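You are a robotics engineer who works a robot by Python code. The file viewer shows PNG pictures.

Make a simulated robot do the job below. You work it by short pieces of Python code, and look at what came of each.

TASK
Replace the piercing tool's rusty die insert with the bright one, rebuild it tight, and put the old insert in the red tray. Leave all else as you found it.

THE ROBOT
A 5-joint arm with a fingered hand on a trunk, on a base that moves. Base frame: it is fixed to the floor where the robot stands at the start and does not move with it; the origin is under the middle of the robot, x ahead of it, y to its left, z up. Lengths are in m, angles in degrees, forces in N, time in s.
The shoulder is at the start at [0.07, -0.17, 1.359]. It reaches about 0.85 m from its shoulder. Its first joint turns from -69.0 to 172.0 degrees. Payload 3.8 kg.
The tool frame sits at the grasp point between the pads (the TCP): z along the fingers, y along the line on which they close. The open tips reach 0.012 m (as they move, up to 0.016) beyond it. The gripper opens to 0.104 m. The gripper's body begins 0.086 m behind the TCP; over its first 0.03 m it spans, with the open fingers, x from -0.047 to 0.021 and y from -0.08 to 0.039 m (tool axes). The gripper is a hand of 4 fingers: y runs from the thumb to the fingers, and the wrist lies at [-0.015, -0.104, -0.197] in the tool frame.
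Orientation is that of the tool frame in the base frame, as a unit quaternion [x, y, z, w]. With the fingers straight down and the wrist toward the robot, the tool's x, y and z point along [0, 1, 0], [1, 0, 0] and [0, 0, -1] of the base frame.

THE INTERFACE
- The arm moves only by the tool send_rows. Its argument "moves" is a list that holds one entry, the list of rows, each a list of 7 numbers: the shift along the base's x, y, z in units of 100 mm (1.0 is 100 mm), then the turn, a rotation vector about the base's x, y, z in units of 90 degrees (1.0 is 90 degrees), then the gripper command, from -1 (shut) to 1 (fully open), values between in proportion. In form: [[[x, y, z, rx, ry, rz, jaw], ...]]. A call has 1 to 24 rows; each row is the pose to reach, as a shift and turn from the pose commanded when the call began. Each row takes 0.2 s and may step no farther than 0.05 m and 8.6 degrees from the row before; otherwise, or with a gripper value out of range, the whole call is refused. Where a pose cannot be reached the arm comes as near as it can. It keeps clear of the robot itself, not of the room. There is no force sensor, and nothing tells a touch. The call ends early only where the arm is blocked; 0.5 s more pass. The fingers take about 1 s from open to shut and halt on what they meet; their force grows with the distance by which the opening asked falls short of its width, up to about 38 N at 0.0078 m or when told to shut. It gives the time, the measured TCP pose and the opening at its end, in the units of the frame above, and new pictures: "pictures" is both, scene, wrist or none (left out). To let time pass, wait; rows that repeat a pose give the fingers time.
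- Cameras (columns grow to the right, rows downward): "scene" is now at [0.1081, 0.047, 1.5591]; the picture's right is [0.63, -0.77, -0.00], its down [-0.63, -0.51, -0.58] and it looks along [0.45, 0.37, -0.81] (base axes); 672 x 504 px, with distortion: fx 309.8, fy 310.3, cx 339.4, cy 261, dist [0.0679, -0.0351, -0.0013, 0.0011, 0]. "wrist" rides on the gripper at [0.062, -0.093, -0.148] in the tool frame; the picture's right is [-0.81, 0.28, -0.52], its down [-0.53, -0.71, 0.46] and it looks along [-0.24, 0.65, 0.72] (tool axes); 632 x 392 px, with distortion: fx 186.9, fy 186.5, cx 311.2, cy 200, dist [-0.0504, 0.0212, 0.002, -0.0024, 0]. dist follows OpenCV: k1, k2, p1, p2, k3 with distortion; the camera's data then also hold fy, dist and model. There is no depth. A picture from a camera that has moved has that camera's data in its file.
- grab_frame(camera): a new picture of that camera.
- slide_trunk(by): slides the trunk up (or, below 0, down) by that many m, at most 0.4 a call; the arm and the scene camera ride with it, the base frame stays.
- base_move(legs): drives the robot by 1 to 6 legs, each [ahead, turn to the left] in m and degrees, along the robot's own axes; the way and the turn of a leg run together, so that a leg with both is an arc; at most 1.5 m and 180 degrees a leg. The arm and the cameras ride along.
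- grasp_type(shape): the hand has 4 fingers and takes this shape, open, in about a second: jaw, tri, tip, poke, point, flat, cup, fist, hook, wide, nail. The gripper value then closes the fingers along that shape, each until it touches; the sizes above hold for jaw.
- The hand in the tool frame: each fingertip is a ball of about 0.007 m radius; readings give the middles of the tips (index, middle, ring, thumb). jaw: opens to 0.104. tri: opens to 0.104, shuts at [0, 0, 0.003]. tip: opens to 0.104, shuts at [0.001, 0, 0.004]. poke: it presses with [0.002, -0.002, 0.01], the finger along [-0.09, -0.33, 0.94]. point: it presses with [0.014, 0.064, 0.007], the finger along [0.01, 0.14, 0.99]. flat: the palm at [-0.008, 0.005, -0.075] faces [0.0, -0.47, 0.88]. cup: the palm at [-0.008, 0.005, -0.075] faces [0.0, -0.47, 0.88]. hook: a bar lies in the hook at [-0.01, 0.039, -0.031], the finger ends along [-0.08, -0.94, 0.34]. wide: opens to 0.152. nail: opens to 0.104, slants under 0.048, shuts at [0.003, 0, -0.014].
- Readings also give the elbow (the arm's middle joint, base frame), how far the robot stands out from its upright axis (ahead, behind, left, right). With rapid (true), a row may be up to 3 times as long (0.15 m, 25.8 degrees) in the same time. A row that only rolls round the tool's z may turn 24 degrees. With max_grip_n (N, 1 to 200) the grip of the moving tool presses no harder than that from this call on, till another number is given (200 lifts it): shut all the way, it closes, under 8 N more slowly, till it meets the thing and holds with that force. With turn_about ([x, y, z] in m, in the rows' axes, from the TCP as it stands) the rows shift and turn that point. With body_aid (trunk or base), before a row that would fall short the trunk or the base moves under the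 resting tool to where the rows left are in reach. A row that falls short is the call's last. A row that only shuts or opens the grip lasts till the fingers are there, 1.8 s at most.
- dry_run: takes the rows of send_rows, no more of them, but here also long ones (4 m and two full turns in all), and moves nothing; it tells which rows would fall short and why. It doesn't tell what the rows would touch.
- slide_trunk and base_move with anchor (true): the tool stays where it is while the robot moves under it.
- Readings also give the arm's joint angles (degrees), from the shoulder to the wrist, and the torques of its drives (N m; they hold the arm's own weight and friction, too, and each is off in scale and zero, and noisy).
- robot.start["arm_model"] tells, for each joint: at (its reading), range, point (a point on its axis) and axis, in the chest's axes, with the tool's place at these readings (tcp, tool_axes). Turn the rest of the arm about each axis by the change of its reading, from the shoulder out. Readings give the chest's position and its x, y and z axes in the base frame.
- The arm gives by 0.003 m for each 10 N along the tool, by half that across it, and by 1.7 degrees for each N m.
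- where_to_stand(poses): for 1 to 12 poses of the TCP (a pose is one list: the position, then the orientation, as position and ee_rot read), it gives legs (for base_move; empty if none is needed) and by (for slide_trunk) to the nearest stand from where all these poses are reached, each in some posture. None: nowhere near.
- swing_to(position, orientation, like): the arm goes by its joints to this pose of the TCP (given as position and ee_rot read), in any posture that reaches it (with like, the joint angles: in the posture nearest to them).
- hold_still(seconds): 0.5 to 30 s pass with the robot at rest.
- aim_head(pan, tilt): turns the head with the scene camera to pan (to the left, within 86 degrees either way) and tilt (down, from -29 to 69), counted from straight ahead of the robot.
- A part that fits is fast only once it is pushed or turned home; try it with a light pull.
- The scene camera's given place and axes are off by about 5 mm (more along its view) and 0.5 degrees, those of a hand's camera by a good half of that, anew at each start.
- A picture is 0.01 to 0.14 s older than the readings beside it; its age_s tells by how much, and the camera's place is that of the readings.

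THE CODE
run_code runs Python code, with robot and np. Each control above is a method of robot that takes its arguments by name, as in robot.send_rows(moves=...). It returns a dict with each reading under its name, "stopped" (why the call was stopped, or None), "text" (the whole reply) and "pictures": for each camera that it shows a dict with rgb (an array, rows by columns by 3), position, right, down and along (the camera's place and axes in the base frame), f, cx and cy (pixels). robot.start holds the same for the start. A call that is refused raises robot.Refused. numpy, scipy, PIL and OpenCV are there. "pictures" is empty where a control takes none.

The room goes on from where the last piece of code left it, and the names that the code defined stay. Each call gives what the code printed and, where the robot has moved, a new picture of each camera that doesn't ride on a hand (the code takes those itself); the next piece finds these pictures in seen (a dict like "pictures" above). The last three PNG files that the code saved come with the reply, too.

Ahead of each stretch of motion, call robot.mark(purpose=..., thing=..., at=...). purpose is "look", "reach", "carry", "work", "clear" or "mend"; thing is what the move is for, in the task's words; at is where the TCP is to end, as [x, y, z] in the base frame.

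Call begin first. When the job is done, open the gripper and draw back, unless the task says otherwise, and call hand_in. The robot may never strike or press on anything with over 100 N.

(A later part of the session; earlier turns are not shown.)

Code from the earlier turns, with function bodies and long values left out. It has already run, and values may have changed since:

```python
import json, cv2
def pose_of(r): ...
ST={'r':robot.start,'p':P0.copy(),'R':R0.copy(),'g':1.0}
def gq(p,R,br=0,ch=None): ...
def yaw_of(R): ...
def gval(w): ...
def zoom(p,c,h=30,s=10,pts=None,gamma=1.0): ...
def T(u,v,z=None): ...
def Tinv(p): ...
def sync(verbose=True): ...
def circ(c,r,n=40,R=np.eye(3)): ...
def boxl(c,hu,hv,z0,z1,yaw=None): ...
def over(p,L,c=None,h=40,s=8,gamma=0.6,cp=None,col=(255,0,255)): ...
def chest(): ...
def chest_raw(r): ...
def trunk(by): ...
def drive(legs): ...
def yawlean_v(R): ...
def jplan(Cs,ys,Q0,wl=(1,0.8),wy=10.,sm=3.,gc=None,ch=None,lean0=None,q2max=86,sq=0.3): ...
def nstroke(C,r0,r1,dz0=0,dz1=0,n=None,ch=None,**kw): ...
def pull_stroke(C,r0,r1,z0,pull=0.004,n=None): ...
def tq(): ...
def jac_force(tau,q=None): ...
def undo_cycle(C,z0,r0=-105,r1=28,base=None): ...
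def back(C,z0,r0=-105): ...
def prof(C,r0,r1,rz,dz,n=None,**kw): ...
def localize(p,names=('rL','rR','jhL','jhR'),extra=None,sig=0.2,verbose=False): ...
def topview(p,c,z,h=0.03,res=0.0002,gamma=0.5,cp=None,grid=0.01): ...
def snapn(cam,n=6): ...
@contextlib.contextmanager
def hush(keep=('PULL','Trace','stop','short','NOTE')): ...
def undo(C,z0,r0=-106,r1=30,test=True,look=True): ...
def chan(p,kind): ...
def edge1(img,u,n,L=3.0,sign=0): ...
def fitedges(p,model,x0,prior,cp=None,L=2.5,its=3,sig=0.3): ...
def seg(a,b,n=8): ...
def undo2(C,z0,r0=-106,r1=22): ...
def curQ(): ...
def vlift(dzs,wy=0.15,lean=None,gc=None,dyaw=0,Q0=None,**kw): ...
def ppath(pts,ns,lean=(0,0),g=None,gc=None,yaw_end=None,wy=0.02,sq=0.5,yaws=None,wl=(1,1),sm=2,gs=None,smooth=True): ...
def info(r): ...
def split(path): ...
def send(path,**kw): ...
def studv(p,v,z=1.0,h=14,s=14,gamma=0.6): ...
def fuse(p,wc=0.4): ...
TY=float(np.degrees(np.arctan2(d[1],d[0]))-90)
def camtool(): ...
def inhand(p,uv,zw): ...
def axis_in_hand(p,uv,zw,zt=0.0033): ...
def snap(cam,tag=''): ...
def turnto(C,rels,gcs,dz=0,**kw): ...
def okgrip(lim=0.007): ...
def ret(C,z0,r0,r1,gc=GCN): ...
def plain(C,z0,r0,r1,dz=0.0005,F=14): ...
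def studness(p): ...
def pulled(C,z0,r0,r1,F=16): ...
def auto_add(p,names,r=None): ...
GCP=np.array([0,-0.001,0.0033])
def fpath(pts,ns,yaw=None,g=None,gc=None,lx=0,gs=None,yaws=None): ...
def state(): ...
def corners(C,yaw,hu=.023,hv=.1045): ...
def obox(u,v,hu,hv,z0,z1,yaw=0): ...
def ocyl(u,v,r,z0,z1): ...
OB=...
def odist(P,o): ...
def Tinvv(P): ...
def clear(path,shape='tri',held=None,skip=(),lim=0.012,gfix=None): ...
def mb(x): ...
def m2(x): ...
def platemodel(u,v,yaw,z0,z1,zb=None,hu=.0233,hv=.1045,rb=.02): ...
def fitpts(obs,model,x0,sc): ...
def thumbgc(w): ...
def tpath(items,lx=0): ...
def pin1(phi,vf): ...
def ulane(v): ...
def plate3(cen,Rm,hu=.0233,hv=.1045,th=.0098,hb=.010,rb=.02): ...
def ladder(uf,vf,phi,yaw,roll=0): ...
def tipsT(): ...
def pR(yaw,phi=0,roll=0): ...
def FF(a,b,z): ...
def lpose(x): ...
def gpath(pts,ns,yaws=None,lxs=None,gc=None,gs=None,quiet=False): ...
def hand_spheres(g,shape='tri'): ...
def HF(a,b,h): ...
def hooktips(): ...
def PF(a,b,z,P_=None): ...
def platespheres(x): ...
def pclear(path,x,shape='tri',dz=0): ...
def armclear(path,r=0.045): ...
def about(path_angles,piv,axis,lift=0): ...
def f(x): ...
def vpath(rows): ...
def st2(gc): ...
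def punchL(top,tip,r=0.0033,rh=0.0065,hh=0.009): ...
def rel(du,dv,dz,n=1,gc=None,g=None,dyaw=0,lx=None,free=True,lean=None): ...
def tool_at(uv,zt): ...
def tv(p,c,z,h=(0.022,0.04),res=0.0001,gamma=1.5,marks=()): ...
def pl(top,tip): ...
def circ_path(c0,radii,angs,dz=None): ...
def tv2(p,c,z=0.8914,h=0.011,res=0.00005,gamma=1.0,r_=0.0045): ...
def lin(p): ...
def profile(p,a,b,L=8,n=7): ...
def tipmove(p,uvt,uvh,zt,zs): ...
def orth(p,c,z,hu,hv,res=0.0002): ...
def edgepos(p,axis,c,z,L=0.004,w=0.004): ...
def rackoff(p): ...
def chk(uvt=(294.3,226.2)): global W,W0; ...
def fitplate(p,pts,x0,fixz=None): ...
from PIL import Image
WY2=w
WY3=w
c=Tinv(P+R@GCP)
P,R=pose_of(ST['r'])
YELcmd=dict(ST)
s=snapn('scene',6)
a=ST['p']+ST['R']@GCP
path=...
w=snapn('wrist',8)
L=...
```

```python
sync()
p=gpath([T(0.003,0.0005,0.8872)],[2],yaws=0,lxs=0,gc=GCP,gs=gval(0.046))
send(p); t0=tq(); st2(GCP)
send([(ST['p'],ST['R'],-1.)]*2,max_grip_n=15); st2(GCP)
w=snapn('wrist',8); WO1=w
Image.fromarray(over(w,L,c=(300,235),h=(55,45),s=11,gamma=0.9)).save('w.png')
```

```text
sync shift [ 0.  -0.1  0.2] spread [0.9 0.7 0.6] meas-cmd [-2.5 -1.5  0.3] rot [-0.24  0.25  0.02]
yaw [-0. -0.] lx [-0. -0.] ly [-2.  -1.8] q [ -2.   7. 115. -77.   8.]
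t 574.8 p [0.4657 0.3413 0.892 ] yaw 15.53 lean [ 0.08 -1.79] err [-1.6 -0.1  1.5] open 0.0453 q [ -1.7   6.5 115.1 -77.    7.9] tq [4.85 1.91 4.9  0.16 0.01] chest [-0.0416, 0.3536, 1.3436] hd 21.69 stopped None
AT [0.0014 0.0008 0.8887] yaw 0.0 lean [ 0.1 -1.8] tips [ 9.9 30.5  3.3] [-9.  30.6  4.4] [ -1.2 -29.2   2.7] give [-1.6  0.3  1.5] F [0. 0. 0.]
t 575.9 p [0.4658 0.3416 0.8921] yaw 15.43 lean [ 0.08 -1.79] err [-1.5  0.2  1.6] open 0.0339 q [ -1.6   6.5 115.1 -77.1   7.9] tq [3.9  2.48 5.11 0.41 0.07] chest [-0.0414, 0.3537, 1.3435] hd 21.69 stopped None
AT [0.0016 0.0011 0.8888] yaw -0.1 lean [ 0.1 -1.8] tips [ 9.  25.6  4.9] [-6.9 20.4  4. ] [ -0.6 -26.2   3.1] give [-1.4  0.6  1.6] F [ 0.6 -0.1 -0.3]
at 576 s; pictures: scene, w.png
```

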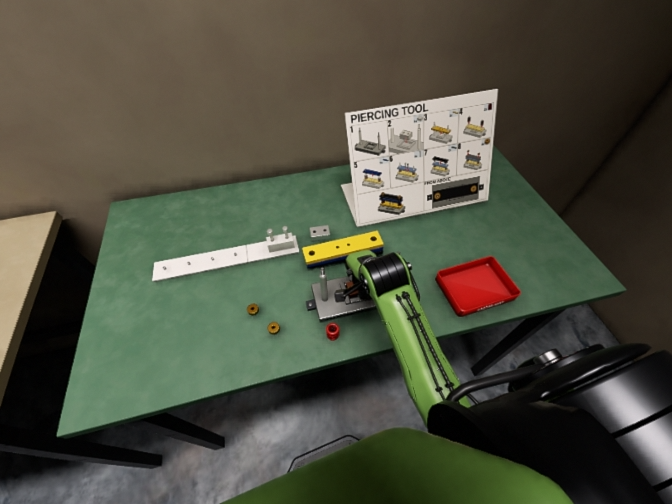

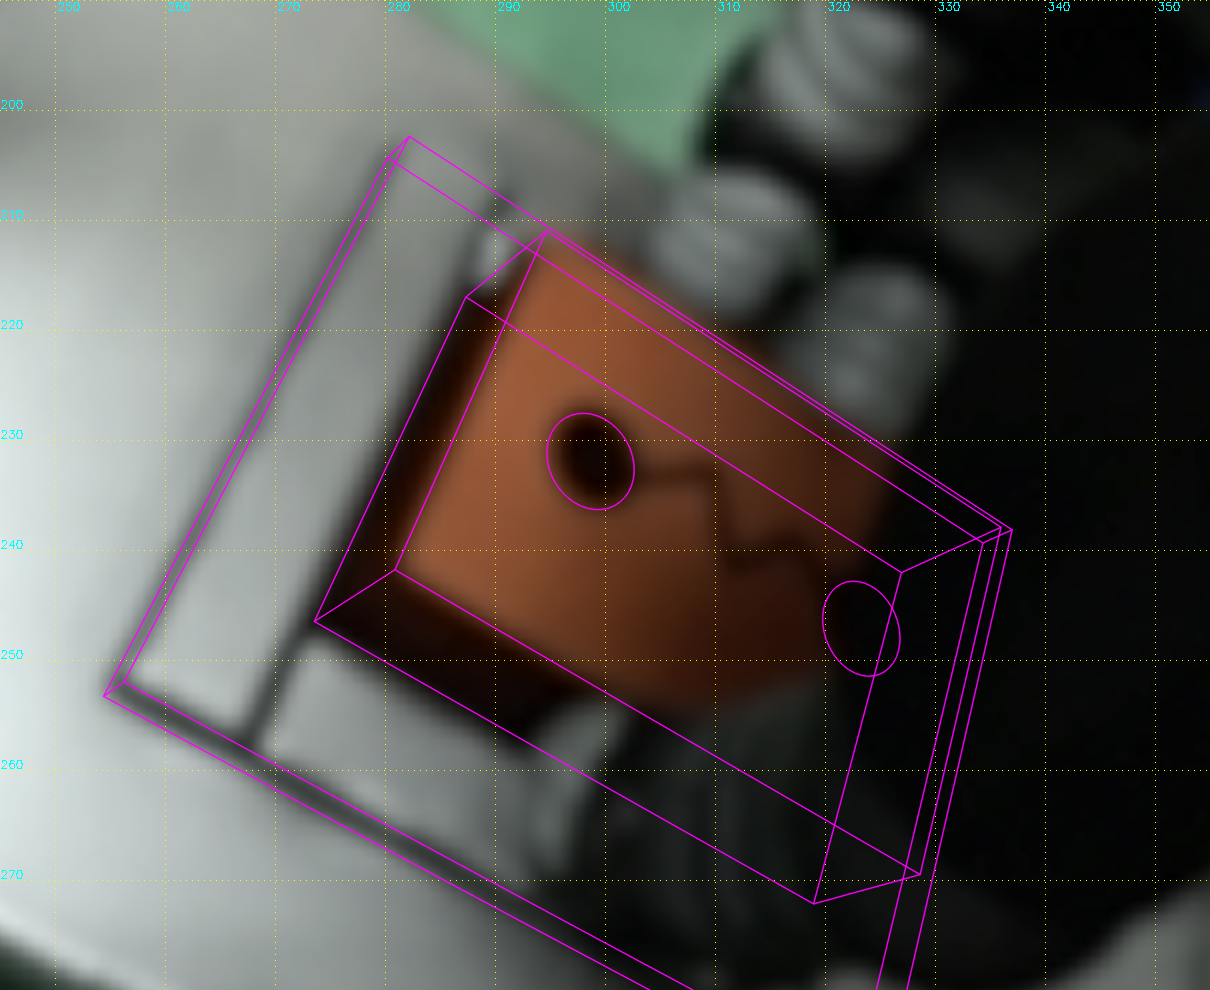

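```python
p=rel(0,0,2.2,n=1,gc=GCP,free=False)
send(p+[p[-1]],max_grip_n=15); st2(GCP)
w=snapn('wrist',8); WO1=w
Image.fromarray(over(w,L,c=(300,235),h=(55,45),s=11,gamma=0.9)).save('w.png')
```

```text
yaw -0.0 lean [-0.  -1.8] q [ -2.   7. 115. -77.   8.]
t 576.6 p [0.4656 0.3414 0.8922] yaw 15.36 lean [ 0.08 -1.79] err [-1.7 -0.  -0.5] open 0.0326 q [ -1.7   6.6 115.3 -77.2   8.1] tq [ 6.29  3.31  6.16  0.74 -0.03] chest [-0.041, 0.3539, 1.3435] hd 21.70 stopped None
AT [0.0014 0.0009 0.8889] yaw -0.1 lean [ 0.1 -1.8] tips [ 9.  25.6  4.9] [-8.  20.5  4.2] [ -0.3 -25.1   2.8] give [-1.6  0.4 -0.5] F [ 2.1 -2.1  3.1]
at 577 s; pictures: scene, w.png
```

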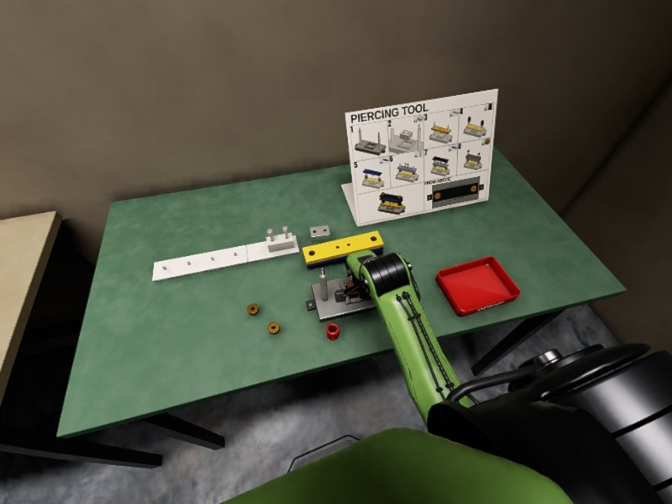

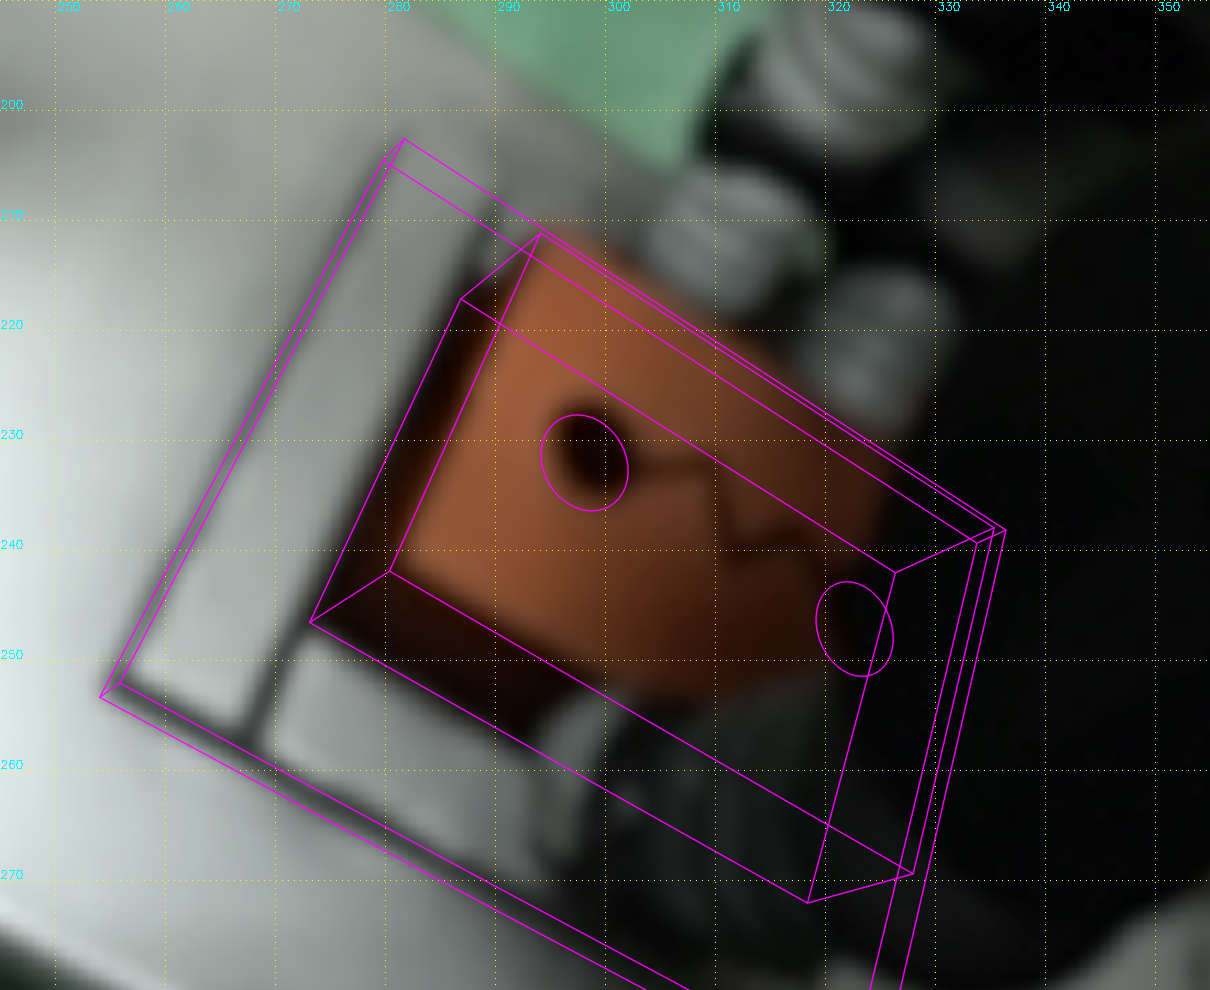

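```python
robot.mark(purpose="mend",thing="rusty die insert",at=list(map(float,T(0.001,0,0.890))))
p=rel(0,-0.5,0.8,n=1,gc=GCP,free=False,g=gval(0.044))
send(p); t0=tq(); st2(GCP)
send([(ST['p'],ST['R'],-1.)]*2,max_grip_n=15); st2(GCP)
w=snapn('wrist',8); WO1=w
Image.fromarray(over(w,L,c=(300,235),h=(55,45),s=11,gamma=0.9)).save('w.png')
```

```text
yaw -0.0 lean [-0.  -1.9] q [ -2.   7. 115. -77.   8.]
t 577.3 p [0.4659 0.34   0.8945] yaw 15.36 lean [ 0.1  -1.95] err [-1.5 -0.9  1. ] open 0.037 q [ -1.6   6.7 115.3 -77.3   8. ] tq [6.69 3.15 6.49 0.64 0.07] chest [-0.0414, 0.3535, 1.3436] hd 21.69 stopped None
AT [ 0.0013 -0.0005  0.8912] yaw -0.1 lean [ 0.1 -1.9] tips [ 8.2 27.4  4.6] [-9.5 22.8  4.3] [  0.3 -28.4   3.4] give [-1.7 -0.5  1. ] F [0. 0. 0.]
t 578.4 p [0.4665 0.3403 0.8928] yaw 15.36 lean [ 0.17 -1.86] err [-0.9 -0.6 -0.7] open 0.03 q [ -1.6   6.6 115.4 -77.4   8. ] tq [5.53 2.68 6.56 0.92 0.06] chest [-0.0414, 0.3536, 1.3435] hd 21.69 stopped None
AT [ 0.0019 -0.0004  0.8895] yaw -0.1 lean [ 0.2 -1.9] tips [ 8.5 20.7  3.9] [-9.  19.5  4.2] [ -0.2 -26.5   3.1] give [-1.1 -0.4 -0.7] F [ 0.3  1.  -0.9]
at 578 s; pictures: scene, w.png
```

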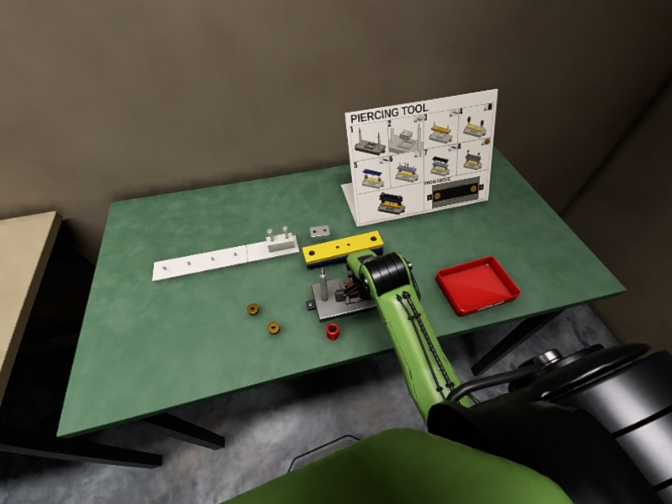

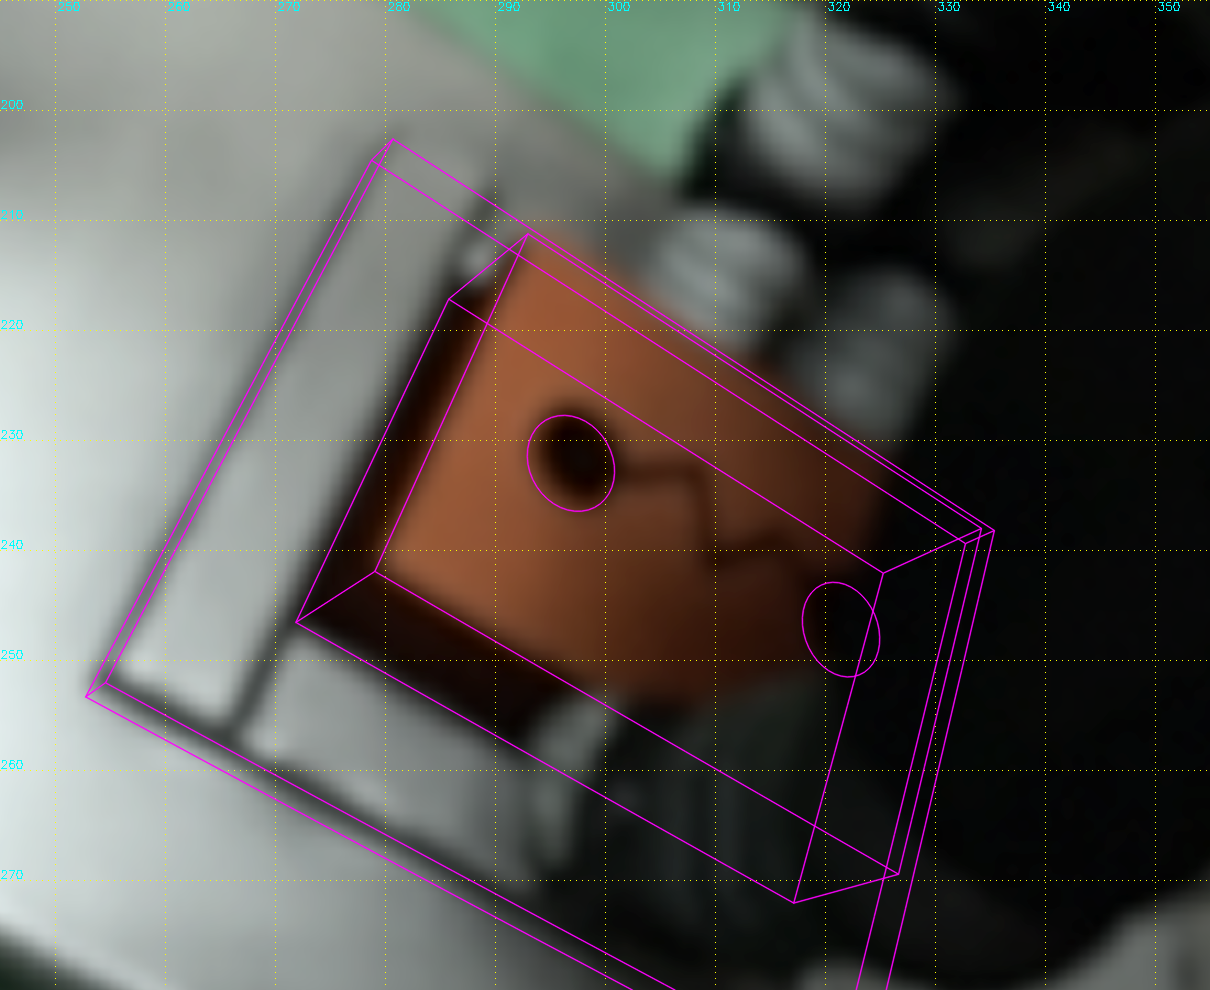

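```python
GRO=dict(ST); GRO['chest']=chest()[0].copy(); GRO['meas']=pose_of(ST['r'])
robot.mark(purpose="carry",thing="rusty die insert",at=list(map(float,T(-0.05,-0.28,0.872))))
trunk(0.042); st2(GCP); sync()
w=snapn('wrist',8); WO2=w
Image.fromarray(over(w,L[12:24],c=(290,245),h=(60,50),s=10,gamma=0.9)).save('w.png')
s=snapn('scene',6)
Image.fromarray(topview(s,(-0.05,-0.29),0.885,h=(0.12,0.13),res=0.0003,gamma=0.8,grid=0.02)).save('s.png')
```

```text
t 579.5 p [0.4661 0.3405 0.935 ] yaw 15.36 lean [ 0.17 -1.86] err [-1.3 -0.4 -0.5] open 0.0289 q [ -1.6   6.7 115.3 -77.3   8. ] tq [7.09 2.49 7.27 0.95 0.11] chest [-0.0407, 0.355, 1.3859] hd 21.69 stopped None
AT [ 0.0016 -0.0001  0.9317] yaw -0.1 lean [ 0.2 -1.9] tips [ 9.7 20.   3.3] [-7.9 19.6  3.8] [ -0.2 -26.5   3.1] give [-1.4 -0.1 -0.5] F [-0.3  1.4  1.6]
sync shift [-0.5 -0.4 -0.6] spread [0.2 0.5 0.5] meas-cmd [-0.8 -0.1  0.1] rot [ 0.    0.18 -0.14]
at 580 s; pictures: scene, w.png, s.png
```

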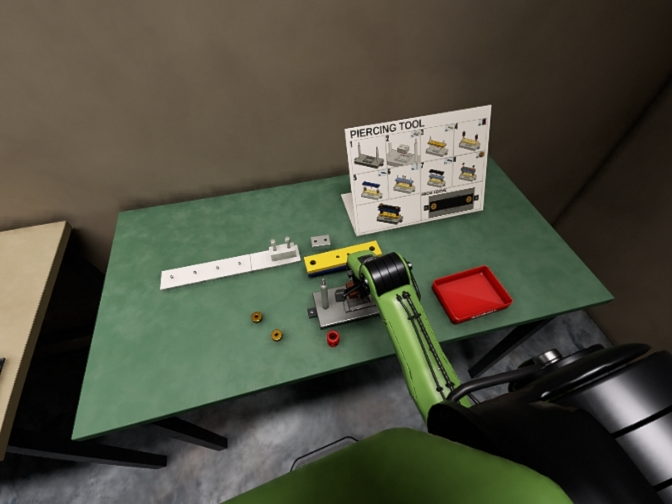

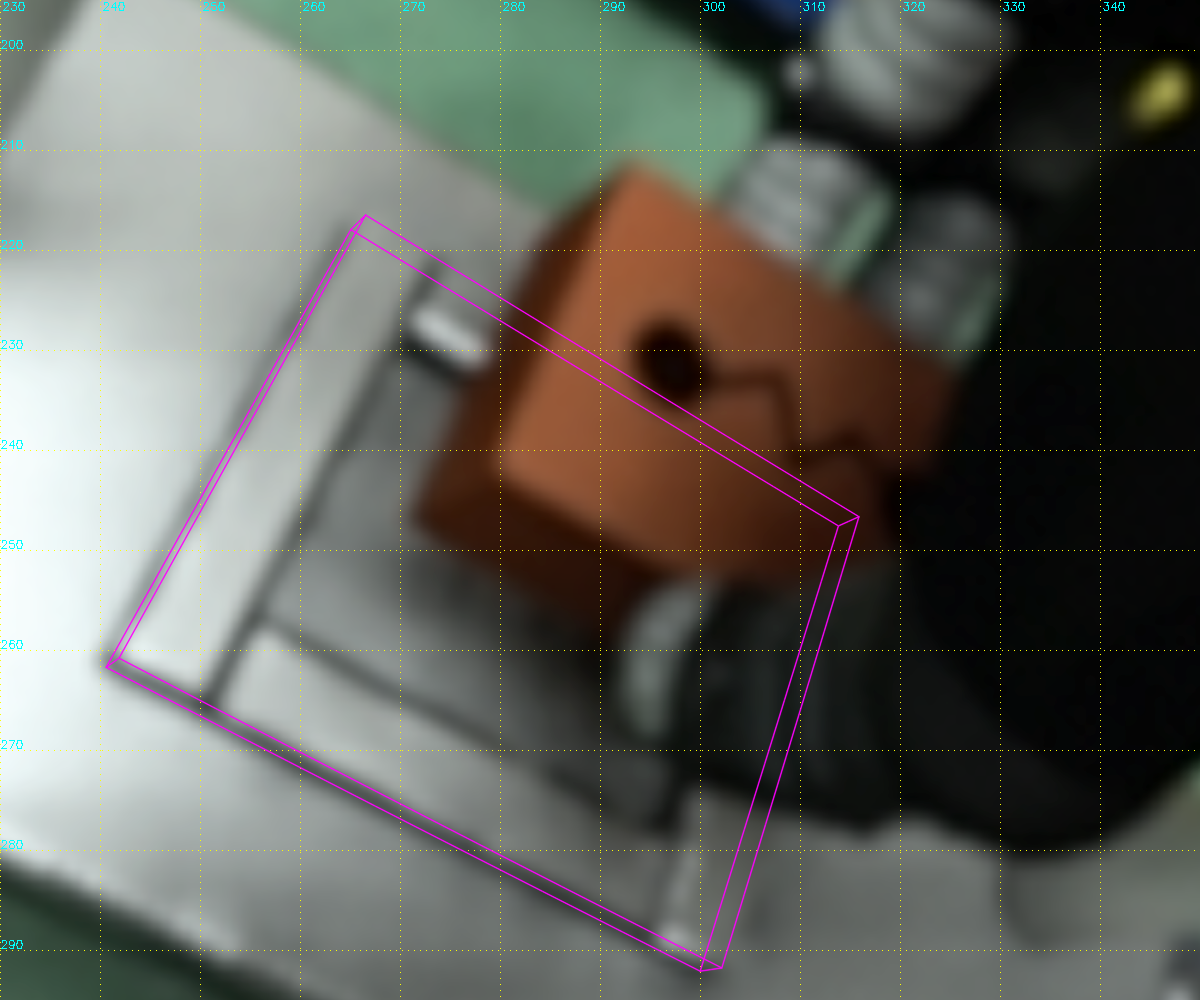

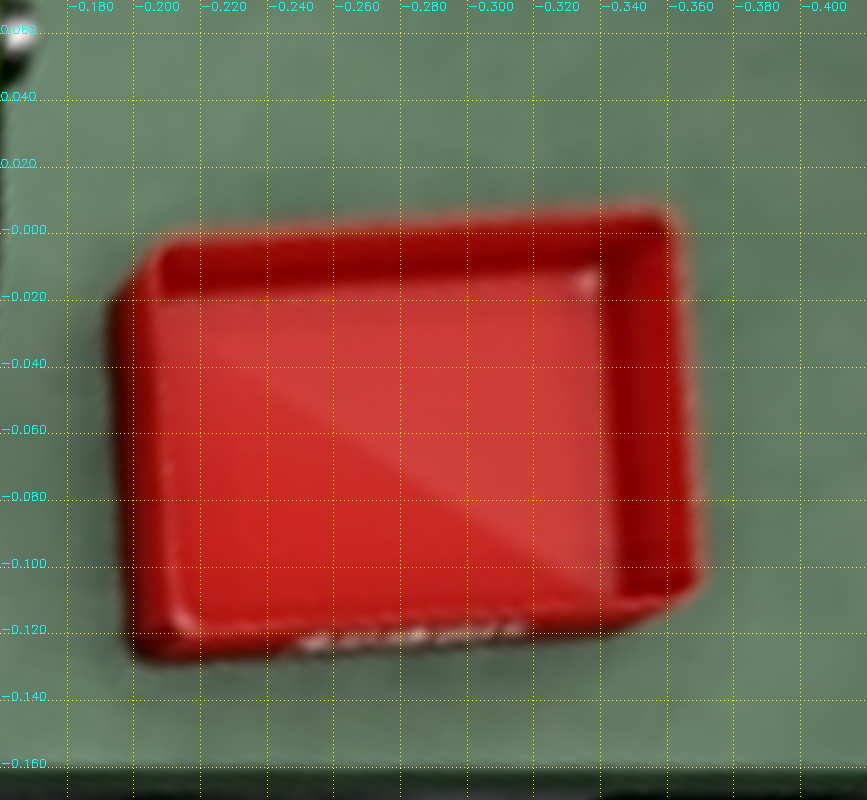

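```python
OB.pop('tray'); OB.pop('old'); OB['frame']=('b',0,0,0.030,0.039,0.87,0.882,0)
OB['trF']=('b',-0.116,-0.292,0.004,0.082,0.85,0.887,3); OB['trB']=('b',0.002,-0.286,0.004,0.082,0.85,0.887,3)
OB['trL']=('b',-0.06,-0.21,0.062,0.004,0.85,0.887,3); OB['trR']=('b',-0.052,-0.366,0.062,0.004,0.85,0.887,3)
heldI=np.array([[x,y-0.003,0.0033+0.0055,0.010] for x in(-0.02,0,0.02) for y in(-0.01,0.01)])
r=ppath([T(-0.045,-0.01,0.937),T(-0.078,-0.06,0.94),T(-0.082,-0.15,0.94),T(-0.066,-0.25,0.935),T(-0.058,-0.282,0.915),T(-0.058,-0.285,0.882)],[2,2,3,3,2,2],lean=(0,-1.5),gc=GCP); info(r)
clear(r['path'],held=heldI,gfix=gval(0.032),lim=0.025); armclear(r['path'])
low=[(p-[0,0,0.010],R,g) for p,R,g in r['path'][-1:]]
_s=dict(ST); ST['p'],ST['R']=r['path'][-1][:2]; clear(low,gfix=gval(0.046),lim=0.03); ST.update(_s)
```

```text
yaw [ -0.  -1.  -2.  -6. -12. -18. -26. -36. -47. -61. -73. -81. -85. -84. -80.] 
lean [1.9 1.8 1.4 1.7 1.7 1.7 1.6 1.6 1.6 1.6 2.2 1.9 2.  1.6 1.5] end [ 0.21 -1.46] [ -5.  37.  95. -90.  90.] rot 13.3 step 0.034
clearances mm: {'table/HELD': (np.float64(12.5), 13), 'pilR/finger': (np.float64(14.6), 4), 'pilR/curled': (np.float64(18.3), 2), 'studR/finger': (np.float64(18.7), 4), 'table/finger': (np.float64(20.5), 13), 'table/thumb': (np.float64(21.9), 13), 'studR/curled': (np.float64(22.3), 2), 'trF/HELD': (np.float64(22.9), 13)}
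forearm (np.float64(0.1055), 'studR', 13)
clearances mm: {'table/finger': (np.float64(10.5), 0), 'table/thumb': (np.float64(11.9), 0), 'trR/finger': (np.float64(25.2), 0), 'trL/thumb': (np.float64(28.2), 0)}
at 580 s; pictures: none, as the robot has not moved
```

```python
pts=[T(-0.045,-0.01,0.937),T(-0.078,-0.06,0.94),T(-0.082,-0.15,0.94),T(-0.068,-0.245,0.935),T(-0.06,-0.272,0.915),T(-0.06,-0.275,0.882)]
for ye in (-45,-55,-65):
    r=ppath(pts,[2,2,3,3,2,2],lean=(0,-1.8),gc=GCP,yaw_end=TY+ye); info(r)
```

```text
yaw [ -0.  -1.  -2.  -6. -11. -18. -26. -35. -46. -57. -66. -69. -66. -57. -45.] 
lean [1.9 1.9 1.4 1.8 1.8 1.9 1.9 1.9 1.9 2.1 3.1 3.1 3.9 4.5 5.7] end [-4.53 -3.47] [-18.  43. 103. -67.  71.] rot 11.9 step 0.032
yaw [ -0.  -1.  -2.  -6. -11. -18. -26. -35. -46. -58. -68. -72. -71. -64. -55.] 
lean [1.9 1.9 1.4 1.8 1.8 1.9 1.8 1.9 1.9 2.  2.8 2.7 3.2 3.3 3.8] end [-2.69 -2.73] [-14.  41. 102. -75.  75.] rot 11.7 step 0.032
yaw [ -0.  -1.  -2.  -6. -11. -18. -26. -35. -46. -58. -69. -75. -75. -71. -65.] 
lean [1.9 1.9 1.4 1.8 1.8 1.9 1.8 1.9 1.8 1.9 2.6 2.3 2.6 2.3 2.3] end [-1.02 -2.12] [-11.  39. 100. -82.  81.] rot 12.1 step 0.032
at 580 s; pictures: none, as the robot has not moved
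```

```python
path=gpath(pts,[2,2,3,3,2,2],yaws=[-2,-11,-32,-54,-60,-61],lxs=[0,0,-0.5,-2.5,-3,-1.8],gc=GCP)
clear(path,held=heldI,gfix=gval(0.032),lim=0.025); armclear(path)
low=[(p-[0,0,0.010],R,g) for p,R,g in path[-1:]]
_s=dict(ST); ST['p'],ST['R']=path[-1][:2]; clear(low,gfix=gval(0.046),lim=0.03); ST.update(_s)
```

```text
yaw [ -1.   -2.   -6.5 -11.  -18.  -25.  -32.  -39.3 -46.7 -54.  -57.  -60.  -60.5 -61. ] lx [-0.  -0.  -0.  -0.  -0.2 -0.3 -0.5 -1.2 -1.8 -2.5 -2.8 -3.  -2.4 -1.8] ly [-1.7 -1.5 -1.7 -2.  -1.8 -1.9 -2.8 -3.6 -5.1 -7.  -6.3 -5.3 -3.7 -1.9] q [-13.  40. 101. -79.  79.]
clearances mm: {'table/HELD': (np.float64(12.0), 13), 'pilR/finger': (np.float64(14.7), 4), 'pilR/curled': (np.float64(18.3), 2), 'studR/finger': (np.float64(18.8), 4), 'trF/HELD': (np.float64(19.5), 13), 'table/thumb': (np.float64(21.1), 13), 'table/finger': (np.float64(21.3), 13), 'studR/curled': (np.float64(22.3), 2)}
forearm (np.float64(0.1246), 'studR', 13)
clearances mm: {'table/thumb': (np.float64(10.9), 0), 'table/finger': (np.float64(11.5), 0), 'trL/thumb': (np.float64(20.5), 0), 'trB/finger': (np.float64(23.5), 0), 'trF/thumb': (np.float64(29.2), 0)}
at 580 s; pictures: none, as the robot has not moved
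```

```python
send(path); t0=tq(); st2(GCP)
w=snapn('wrist',4)
Image.fromarray(cv2.resize(w['rgb'],None,fx=2,fy=2,interpolation=cv2.INTER_CUBIC)).save('w2.png')
s=snapn('scene',10); SPK=s
Image.fromarray(zoom(s,(358,300),(50,35),12,gamma=0.9)).save('s.png')
```

```text
t 582.9 p [0.4803 0.0581 0.8848] yaw -45.66 lean [-1.75 -2.08] err [ 0.3 -0.1 -0.5] open 0.0288 q [-12.3  39.4 100.7 -78.7  78.6] tq [ 5.15 12.81  5.57  0.24  0.08] chest [-0.0406, 0.3549, 1.3858] hd 21.69 stopped None
AT [-0.0597 -0.2751  0.8815] yaw -61.2 lean [-1.8 -2.1] tips [ 9.7 20.   3.3] [-7.9 19.6  3.8] [ -0.2 -26.5   3.1] give [ 0.3 -0.1 -0.5] F [0. 0. 0.]
at 583 s; pictures: scene, w2.png, s.png
```

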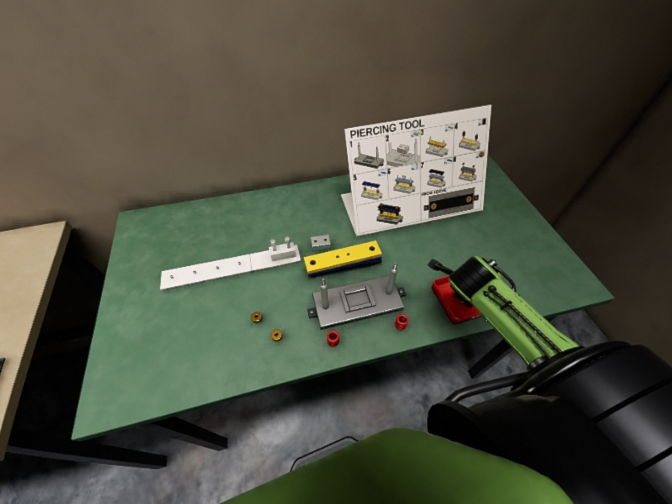

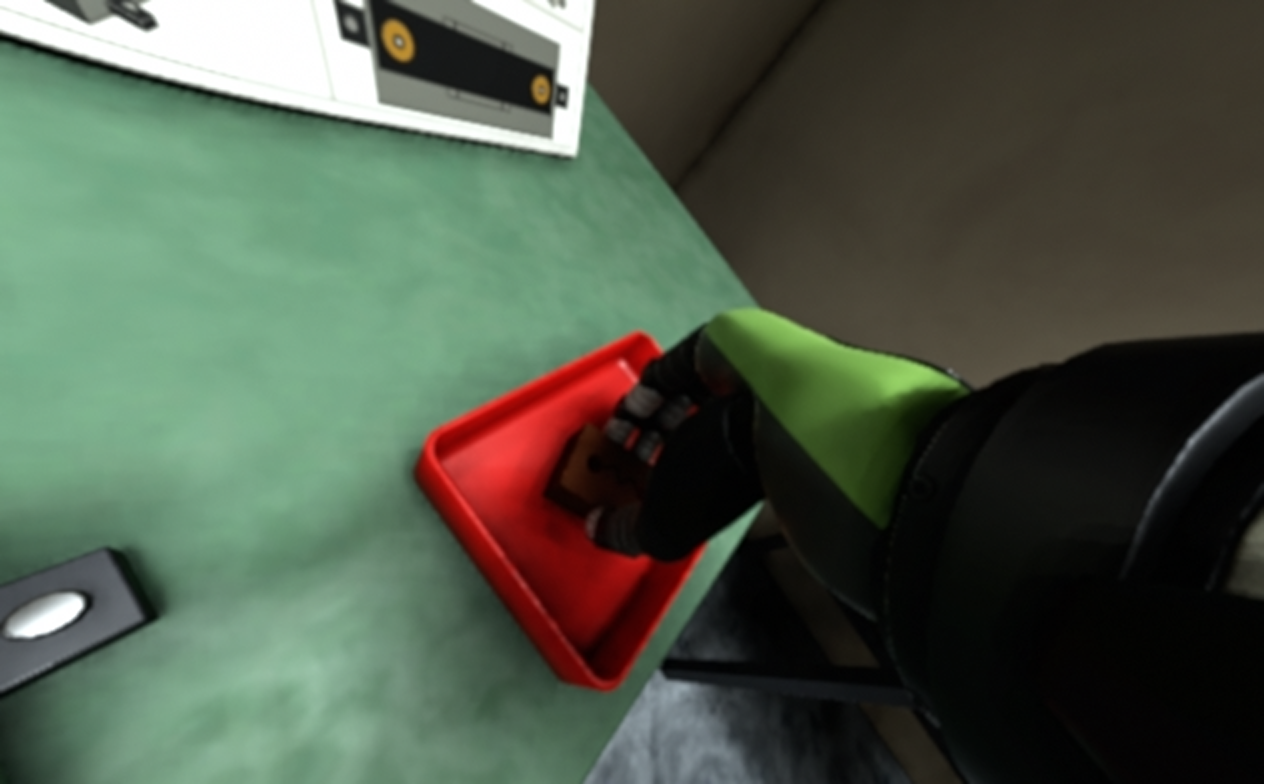

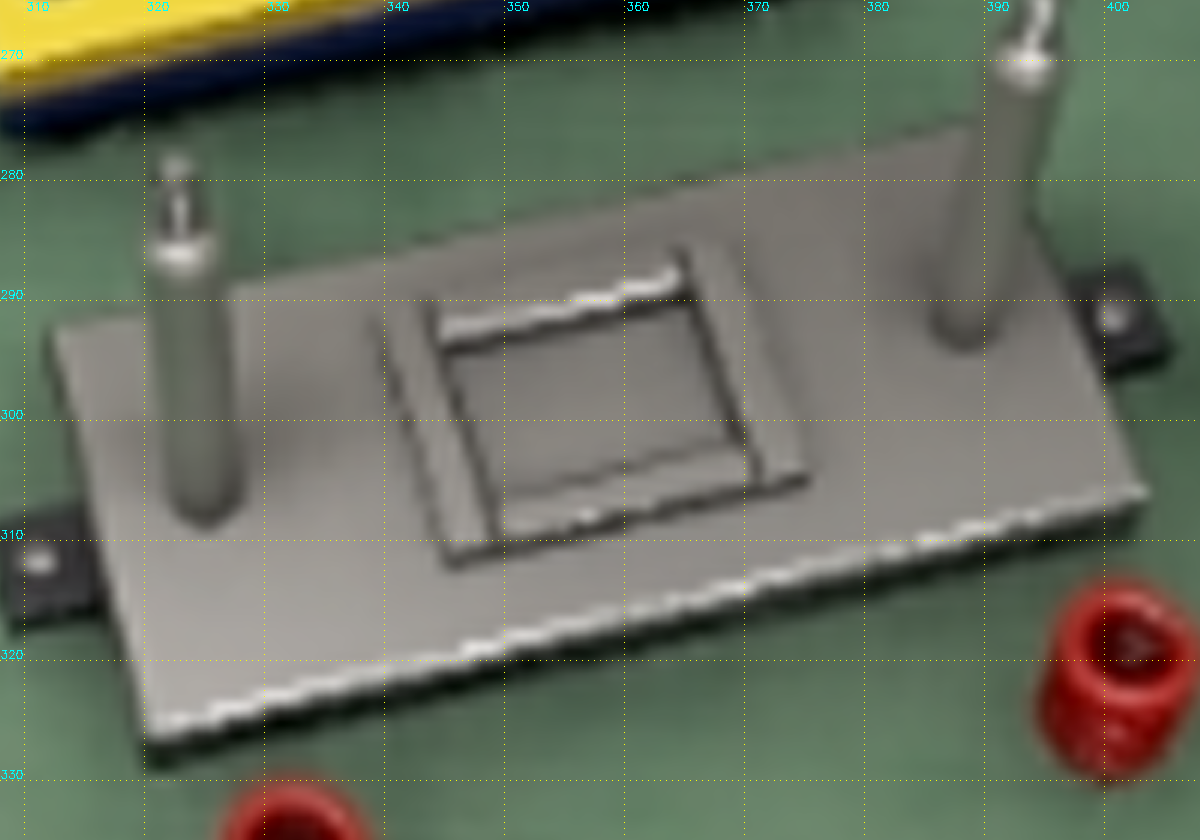

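```python
trunk(-0.0095); st2(GCP)
w=snapn('wrist',4)
Image.fromarray(zoom(w,(300,235),(55,45),10,gamma=0.6)).save('w.png')
```

```text
t 583.6 p [0.4807 0.057  0.8756] yaw -45.66 lean [-1.75 -2.08] err [ 0.7 -1.2 -0.2] open 0.0288 q [-12.3  39.4 100.9 -78.8  78.7] tq [ 3.28 12.09  5.26  0.18  0.12] chest [-0.0418, 0.355, 1.3762] hd 21.69 stopped None
AT [-0.0596 -0.2763  0.8723] yaw -61.2 lean [-1.8 -2.1] tips [ 9.7 20.   3.3] [-7.9 19.6  3.8] [ -0.2 -26.5   3.1] give [ 0.4 -1.3 -0.2] F [-0.7  0.6 -2.5]
at 584 s; pictures: scene, w.png
```

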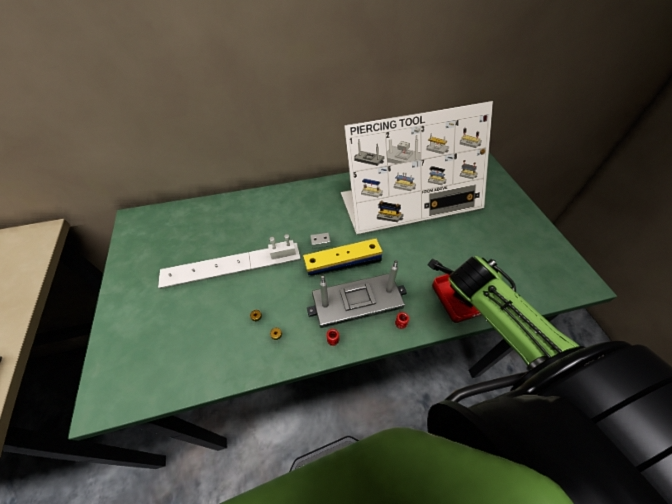

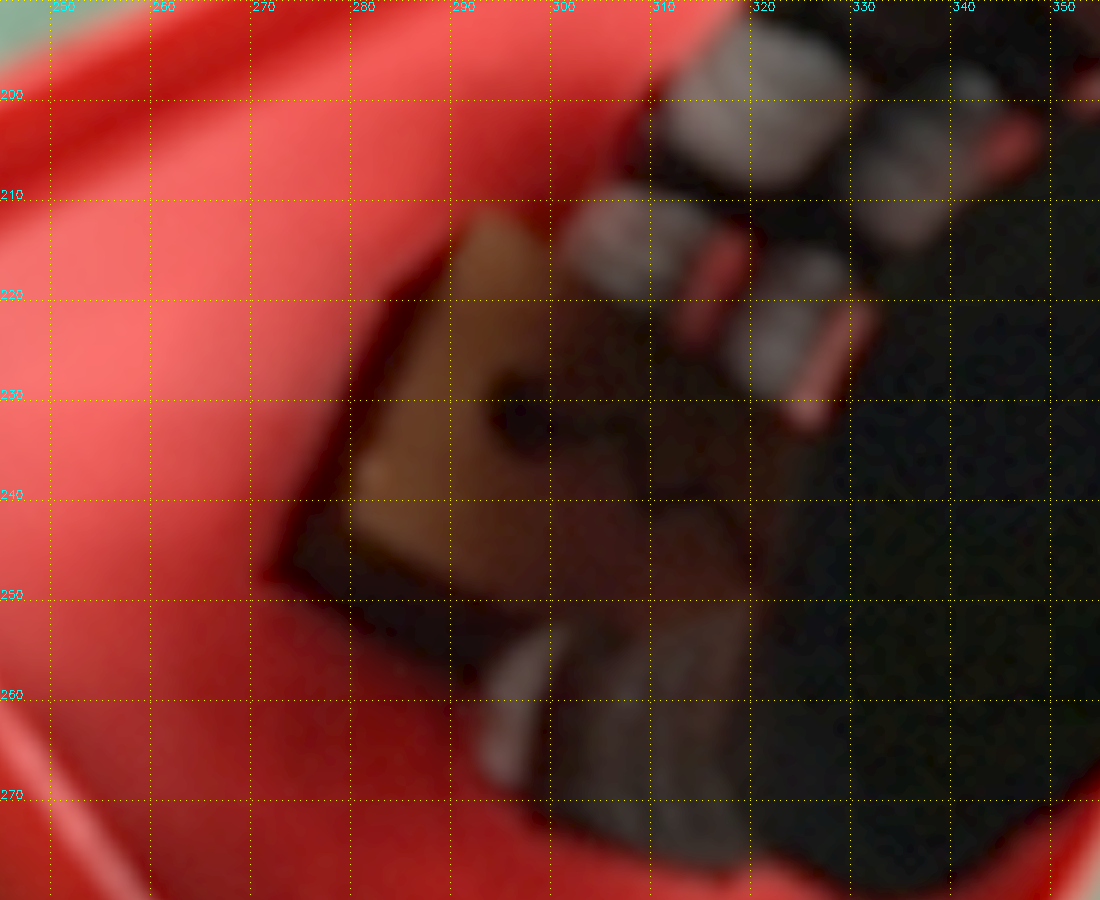

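```python
sync()
Q0=gq(ST['p'],ST['R'])[1]
def lyat(p,yaw,lx=0,dz=0,Q=np.array([10.,3,100,-70,0])):
    r=jplan((np.array(p)-[0,0,dz])[None],np.array([TY+yaw]),Q[None],wl=(10,0.02),lean0=np.array([[lx,0]]),gc=GCP); return r['t'][0][1].round(1),r['e']<3e-4,r['Q'][0].round(0)
for dz in (-0.08,0,0.08):
    print('dz',dz)
    for y in (-6.5,0,4,8): print('  new',y,lyat(T(0.2143,0.051,0.868),y,0,dz))
    for y in (-4,0): print('  pocket',y,lyat(T(0,0,0.889),y,0,dz))
Image.fromarray(topview(SPK,(0.2143,0.051),0.8735,h=(0.04,0.05),res=0.0001,gamma=1.2,grid=0.01)).save('s.png')
```

```text
sync shift [-0.2 -0.7 -1.4] spread [0.6 0.4 0.4] meas-cmd [ 0.9 -0.5  1.2] rot [-0.09  0.16 -0.17]
dz -0.08
  new -6.5 (np.float64(6.9), np.True_, array([ 35.,   2.,  67., -65.,  14.]))
  new 0 (np.float64(2.4), np.True_, array([ 36.,   2.,  66., -65.,   6.]))
  new 4 (np.float64(-0.3), np.True_, array([ 36.,   2.,  66., -65.,   2.]))
  new 8 (np.float64(-3.0), np.True_, array([ 36.,   1.,  66., -65.,  -3.]))
  pocket -4 (np.float64(0.0), np.True_, array([  1.,   7., 122., -87.,  13.]))
  pocket 0 (np.float64(-2.5), np.True_, array([  1.,   7., 122., -87.,   8.]))
dz 0
  new -6.5 (np.float64(7.1), np.True_, array([ 36.,   2.,  50., -48.,  14.]))
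  new 0 (np.float64(2.6), np.True_, array([ 37.,   2.,  49., -48.,   7.]))
  new 4 (np.float64(-0.2), np.True_, array([ 37.,   1.,  48., -48.,   2.]))
  new 8 (np.float64(-2.9), np.True_, array([ 37.,   1.,  48., -48.,  -3.]))
  pocket -4 (np.float64(1.2), np.True_, array([ -4.,   7., 110., -70.,  13.]))
  pocket 0 (np.float64(-1.4), np.True_, array([ -3.,   6., 110., -70.,   8.]))
dz 0.08
  new -6.5 (np.float64(10.6), np.True_, array([44.,  2., 11., -9., 17.]))
  new 0 (np.float64(4.6), np.True_, array([44.,  2., 11., -9.,  8.]))
  new 4 (np.float64(0.7), np.True_, array([44.,  1., 11., -9.,  2.]))
  new 8 (np.float64(-3.2), np.True_, array([45.,  1., 11., -9., -3.]))
  pocket -4 (np.float64(2.2), np.True_, array([ -4.,   6.,  95., -54.,  13.]))
  pocket 0 (np.float64(-0.5), np.True_, array([ -4.,   5.,  95., -54.,   8.]))
at 584 s; pictures: scene, s.png
```

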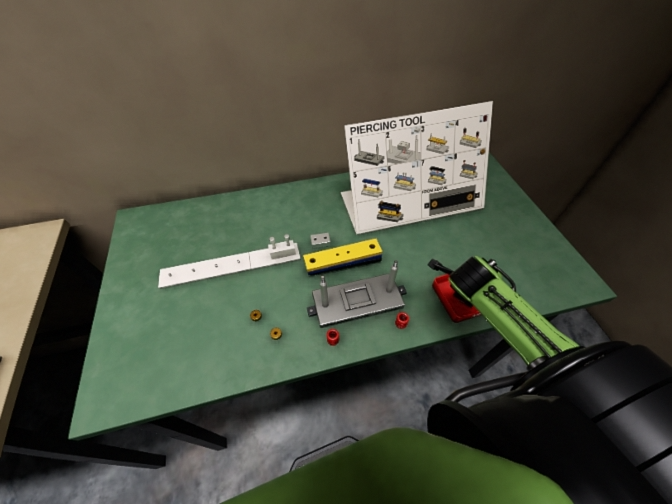

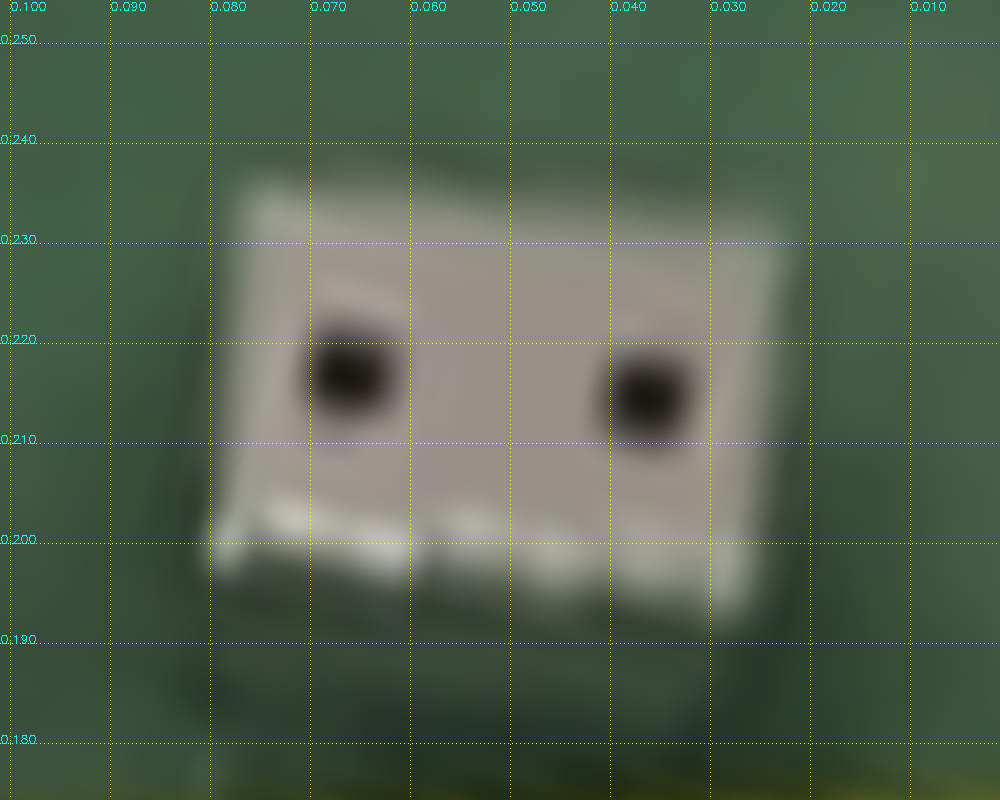

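```python
a=ST['p']+ST['R']@GCP
NEW=T(0.2150,0.0513)
pts=[a+[0,0,0.035],T(-0.02,-0.245,0.95),T(0.08,-0.16,0.975),T(0.15,-0.04,0.965),T(0.205,0.04,0.925),T(0.2150,0.0513,0.89)]
path=gpath(pts,[2,2,4,4,3,2],yaws=[-63,-55,-32,-11,-4,-5],lxs=[-1.8,-2,0,0,0,0],gc=GCP,gs=[gval(0.046)]+[gval(0.05)]*5)
clear(path,lim=0.03); armclear(path)
```

```text
yaw [-62.  -63.  -59.  -55.  -49.3 -43.5 -37.8 -32.  -26.8 -21.5 -16.3 -11.   -8.7  -6.3  -4.   -4.5  -5. ] lx [-1.8 -1.8 -1.9 -2.  -1.5 -1.  -0.5 -0.  -0.  -0.  -0.  -0.   0.   0.   0.   0.   0. ] ly [-5.  -7.8 -7.3 -6.9 -5.4 -4.6 -4.2 -4.2 -2.6 -1.5 -0.7 -0.3  1.5  3.   4.1  5.1  6. ] q [ 35.   2.  55. -53.  13.]
clearances mm: {'new/thumb': (np.float64(13.4), 16), 'new/finger': (np.float64(14.4), 16), 'table/finger': (np.float64(18.5), 0), 'table/thumb': (np.float64(19.1), 0), 'black/thumb': (np.float64(20.0), 16), 'trB/finger': (np.float64(28.9), 0), 'trL/thumb': (np.float64(29.4), 1)}
forearm (np.float64(0.0699), 'studL', 16)
at 584 s; pictures: none, as the robot has not moved
```

```python
robot.mark(purpose="clear",thing="rusty die insert",at=list(map(float,a+[0,0,0.035])))
send([(ST['p']-[0,0,0.001],ST['R'],gval(0.046))])
robot.mark(purpose="reach",thing="bright die insert",at=list(map(float,T(0.215,0.0513,0.8685))))
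send(path); t0=tq(); st2(GCP)
w=snapn('wrist',8); WN0=w
def insm(u,v,yaw,zt,h=0.02):
    c=T(u,v); a=np.radians(TY+yaw); d=np.array([-np.sin(a),np.cos(a)])*0.015
    return boxl(c,0.0178,0.027,zt-h,zt,TY+yaw)+[circ([*(c+s*d),zt],0.0043) for s in(1,-1)]
Image.fromarray(over(w,insm(0.215,0.0513,-5,0.8735),c=(295,238),h=(55,45),s=11,gamma=1.1)).save('w.png')
s=snapn('scene',4)
Image.fromarray(zoom(s,(470,295),(55,45),9,gamma=0.8)).save('s.png')
```

```text
t 584.3 p [0.4789 0.0557 0.8741] yaw -45.52 lean [-1.45 -2.2 ] err [-0.9 -1.8  0.7] open 0.0356 q [-12.4  39.3 100.5 -78.4  78.6] tq [ 3.44 11.78  4.61  0.3   0.17] chest [-0.0415, 0.3553, 1.3765] hd 21.69 stopped None
t 588.5 p [0.6567 0.4429 0.8927] yaw 10.32 lean [0.12 5.87] err [-1.4 -3.6 -0.6] open 0.0487 q [ 35.    2.2  55.5 -53.3  12.7] tq [13.85  2.04  6.67  0.76  0.06] chest [-0.042, 0.3553, 1.3765] hd 21.69 stopped None
AT [0.2127 0.0482 0.8894] yaw -5.2 lean [0.1 5.9] tips [ 8.7 31.5  4. ] [-8.2 32.1  3.7] [ -0.6 -32.2   3.4] give [-2.3 -3.1 -0.6] F [0. 0. 0.]
at 589 s; pictures: scene, w.png, s.png
```

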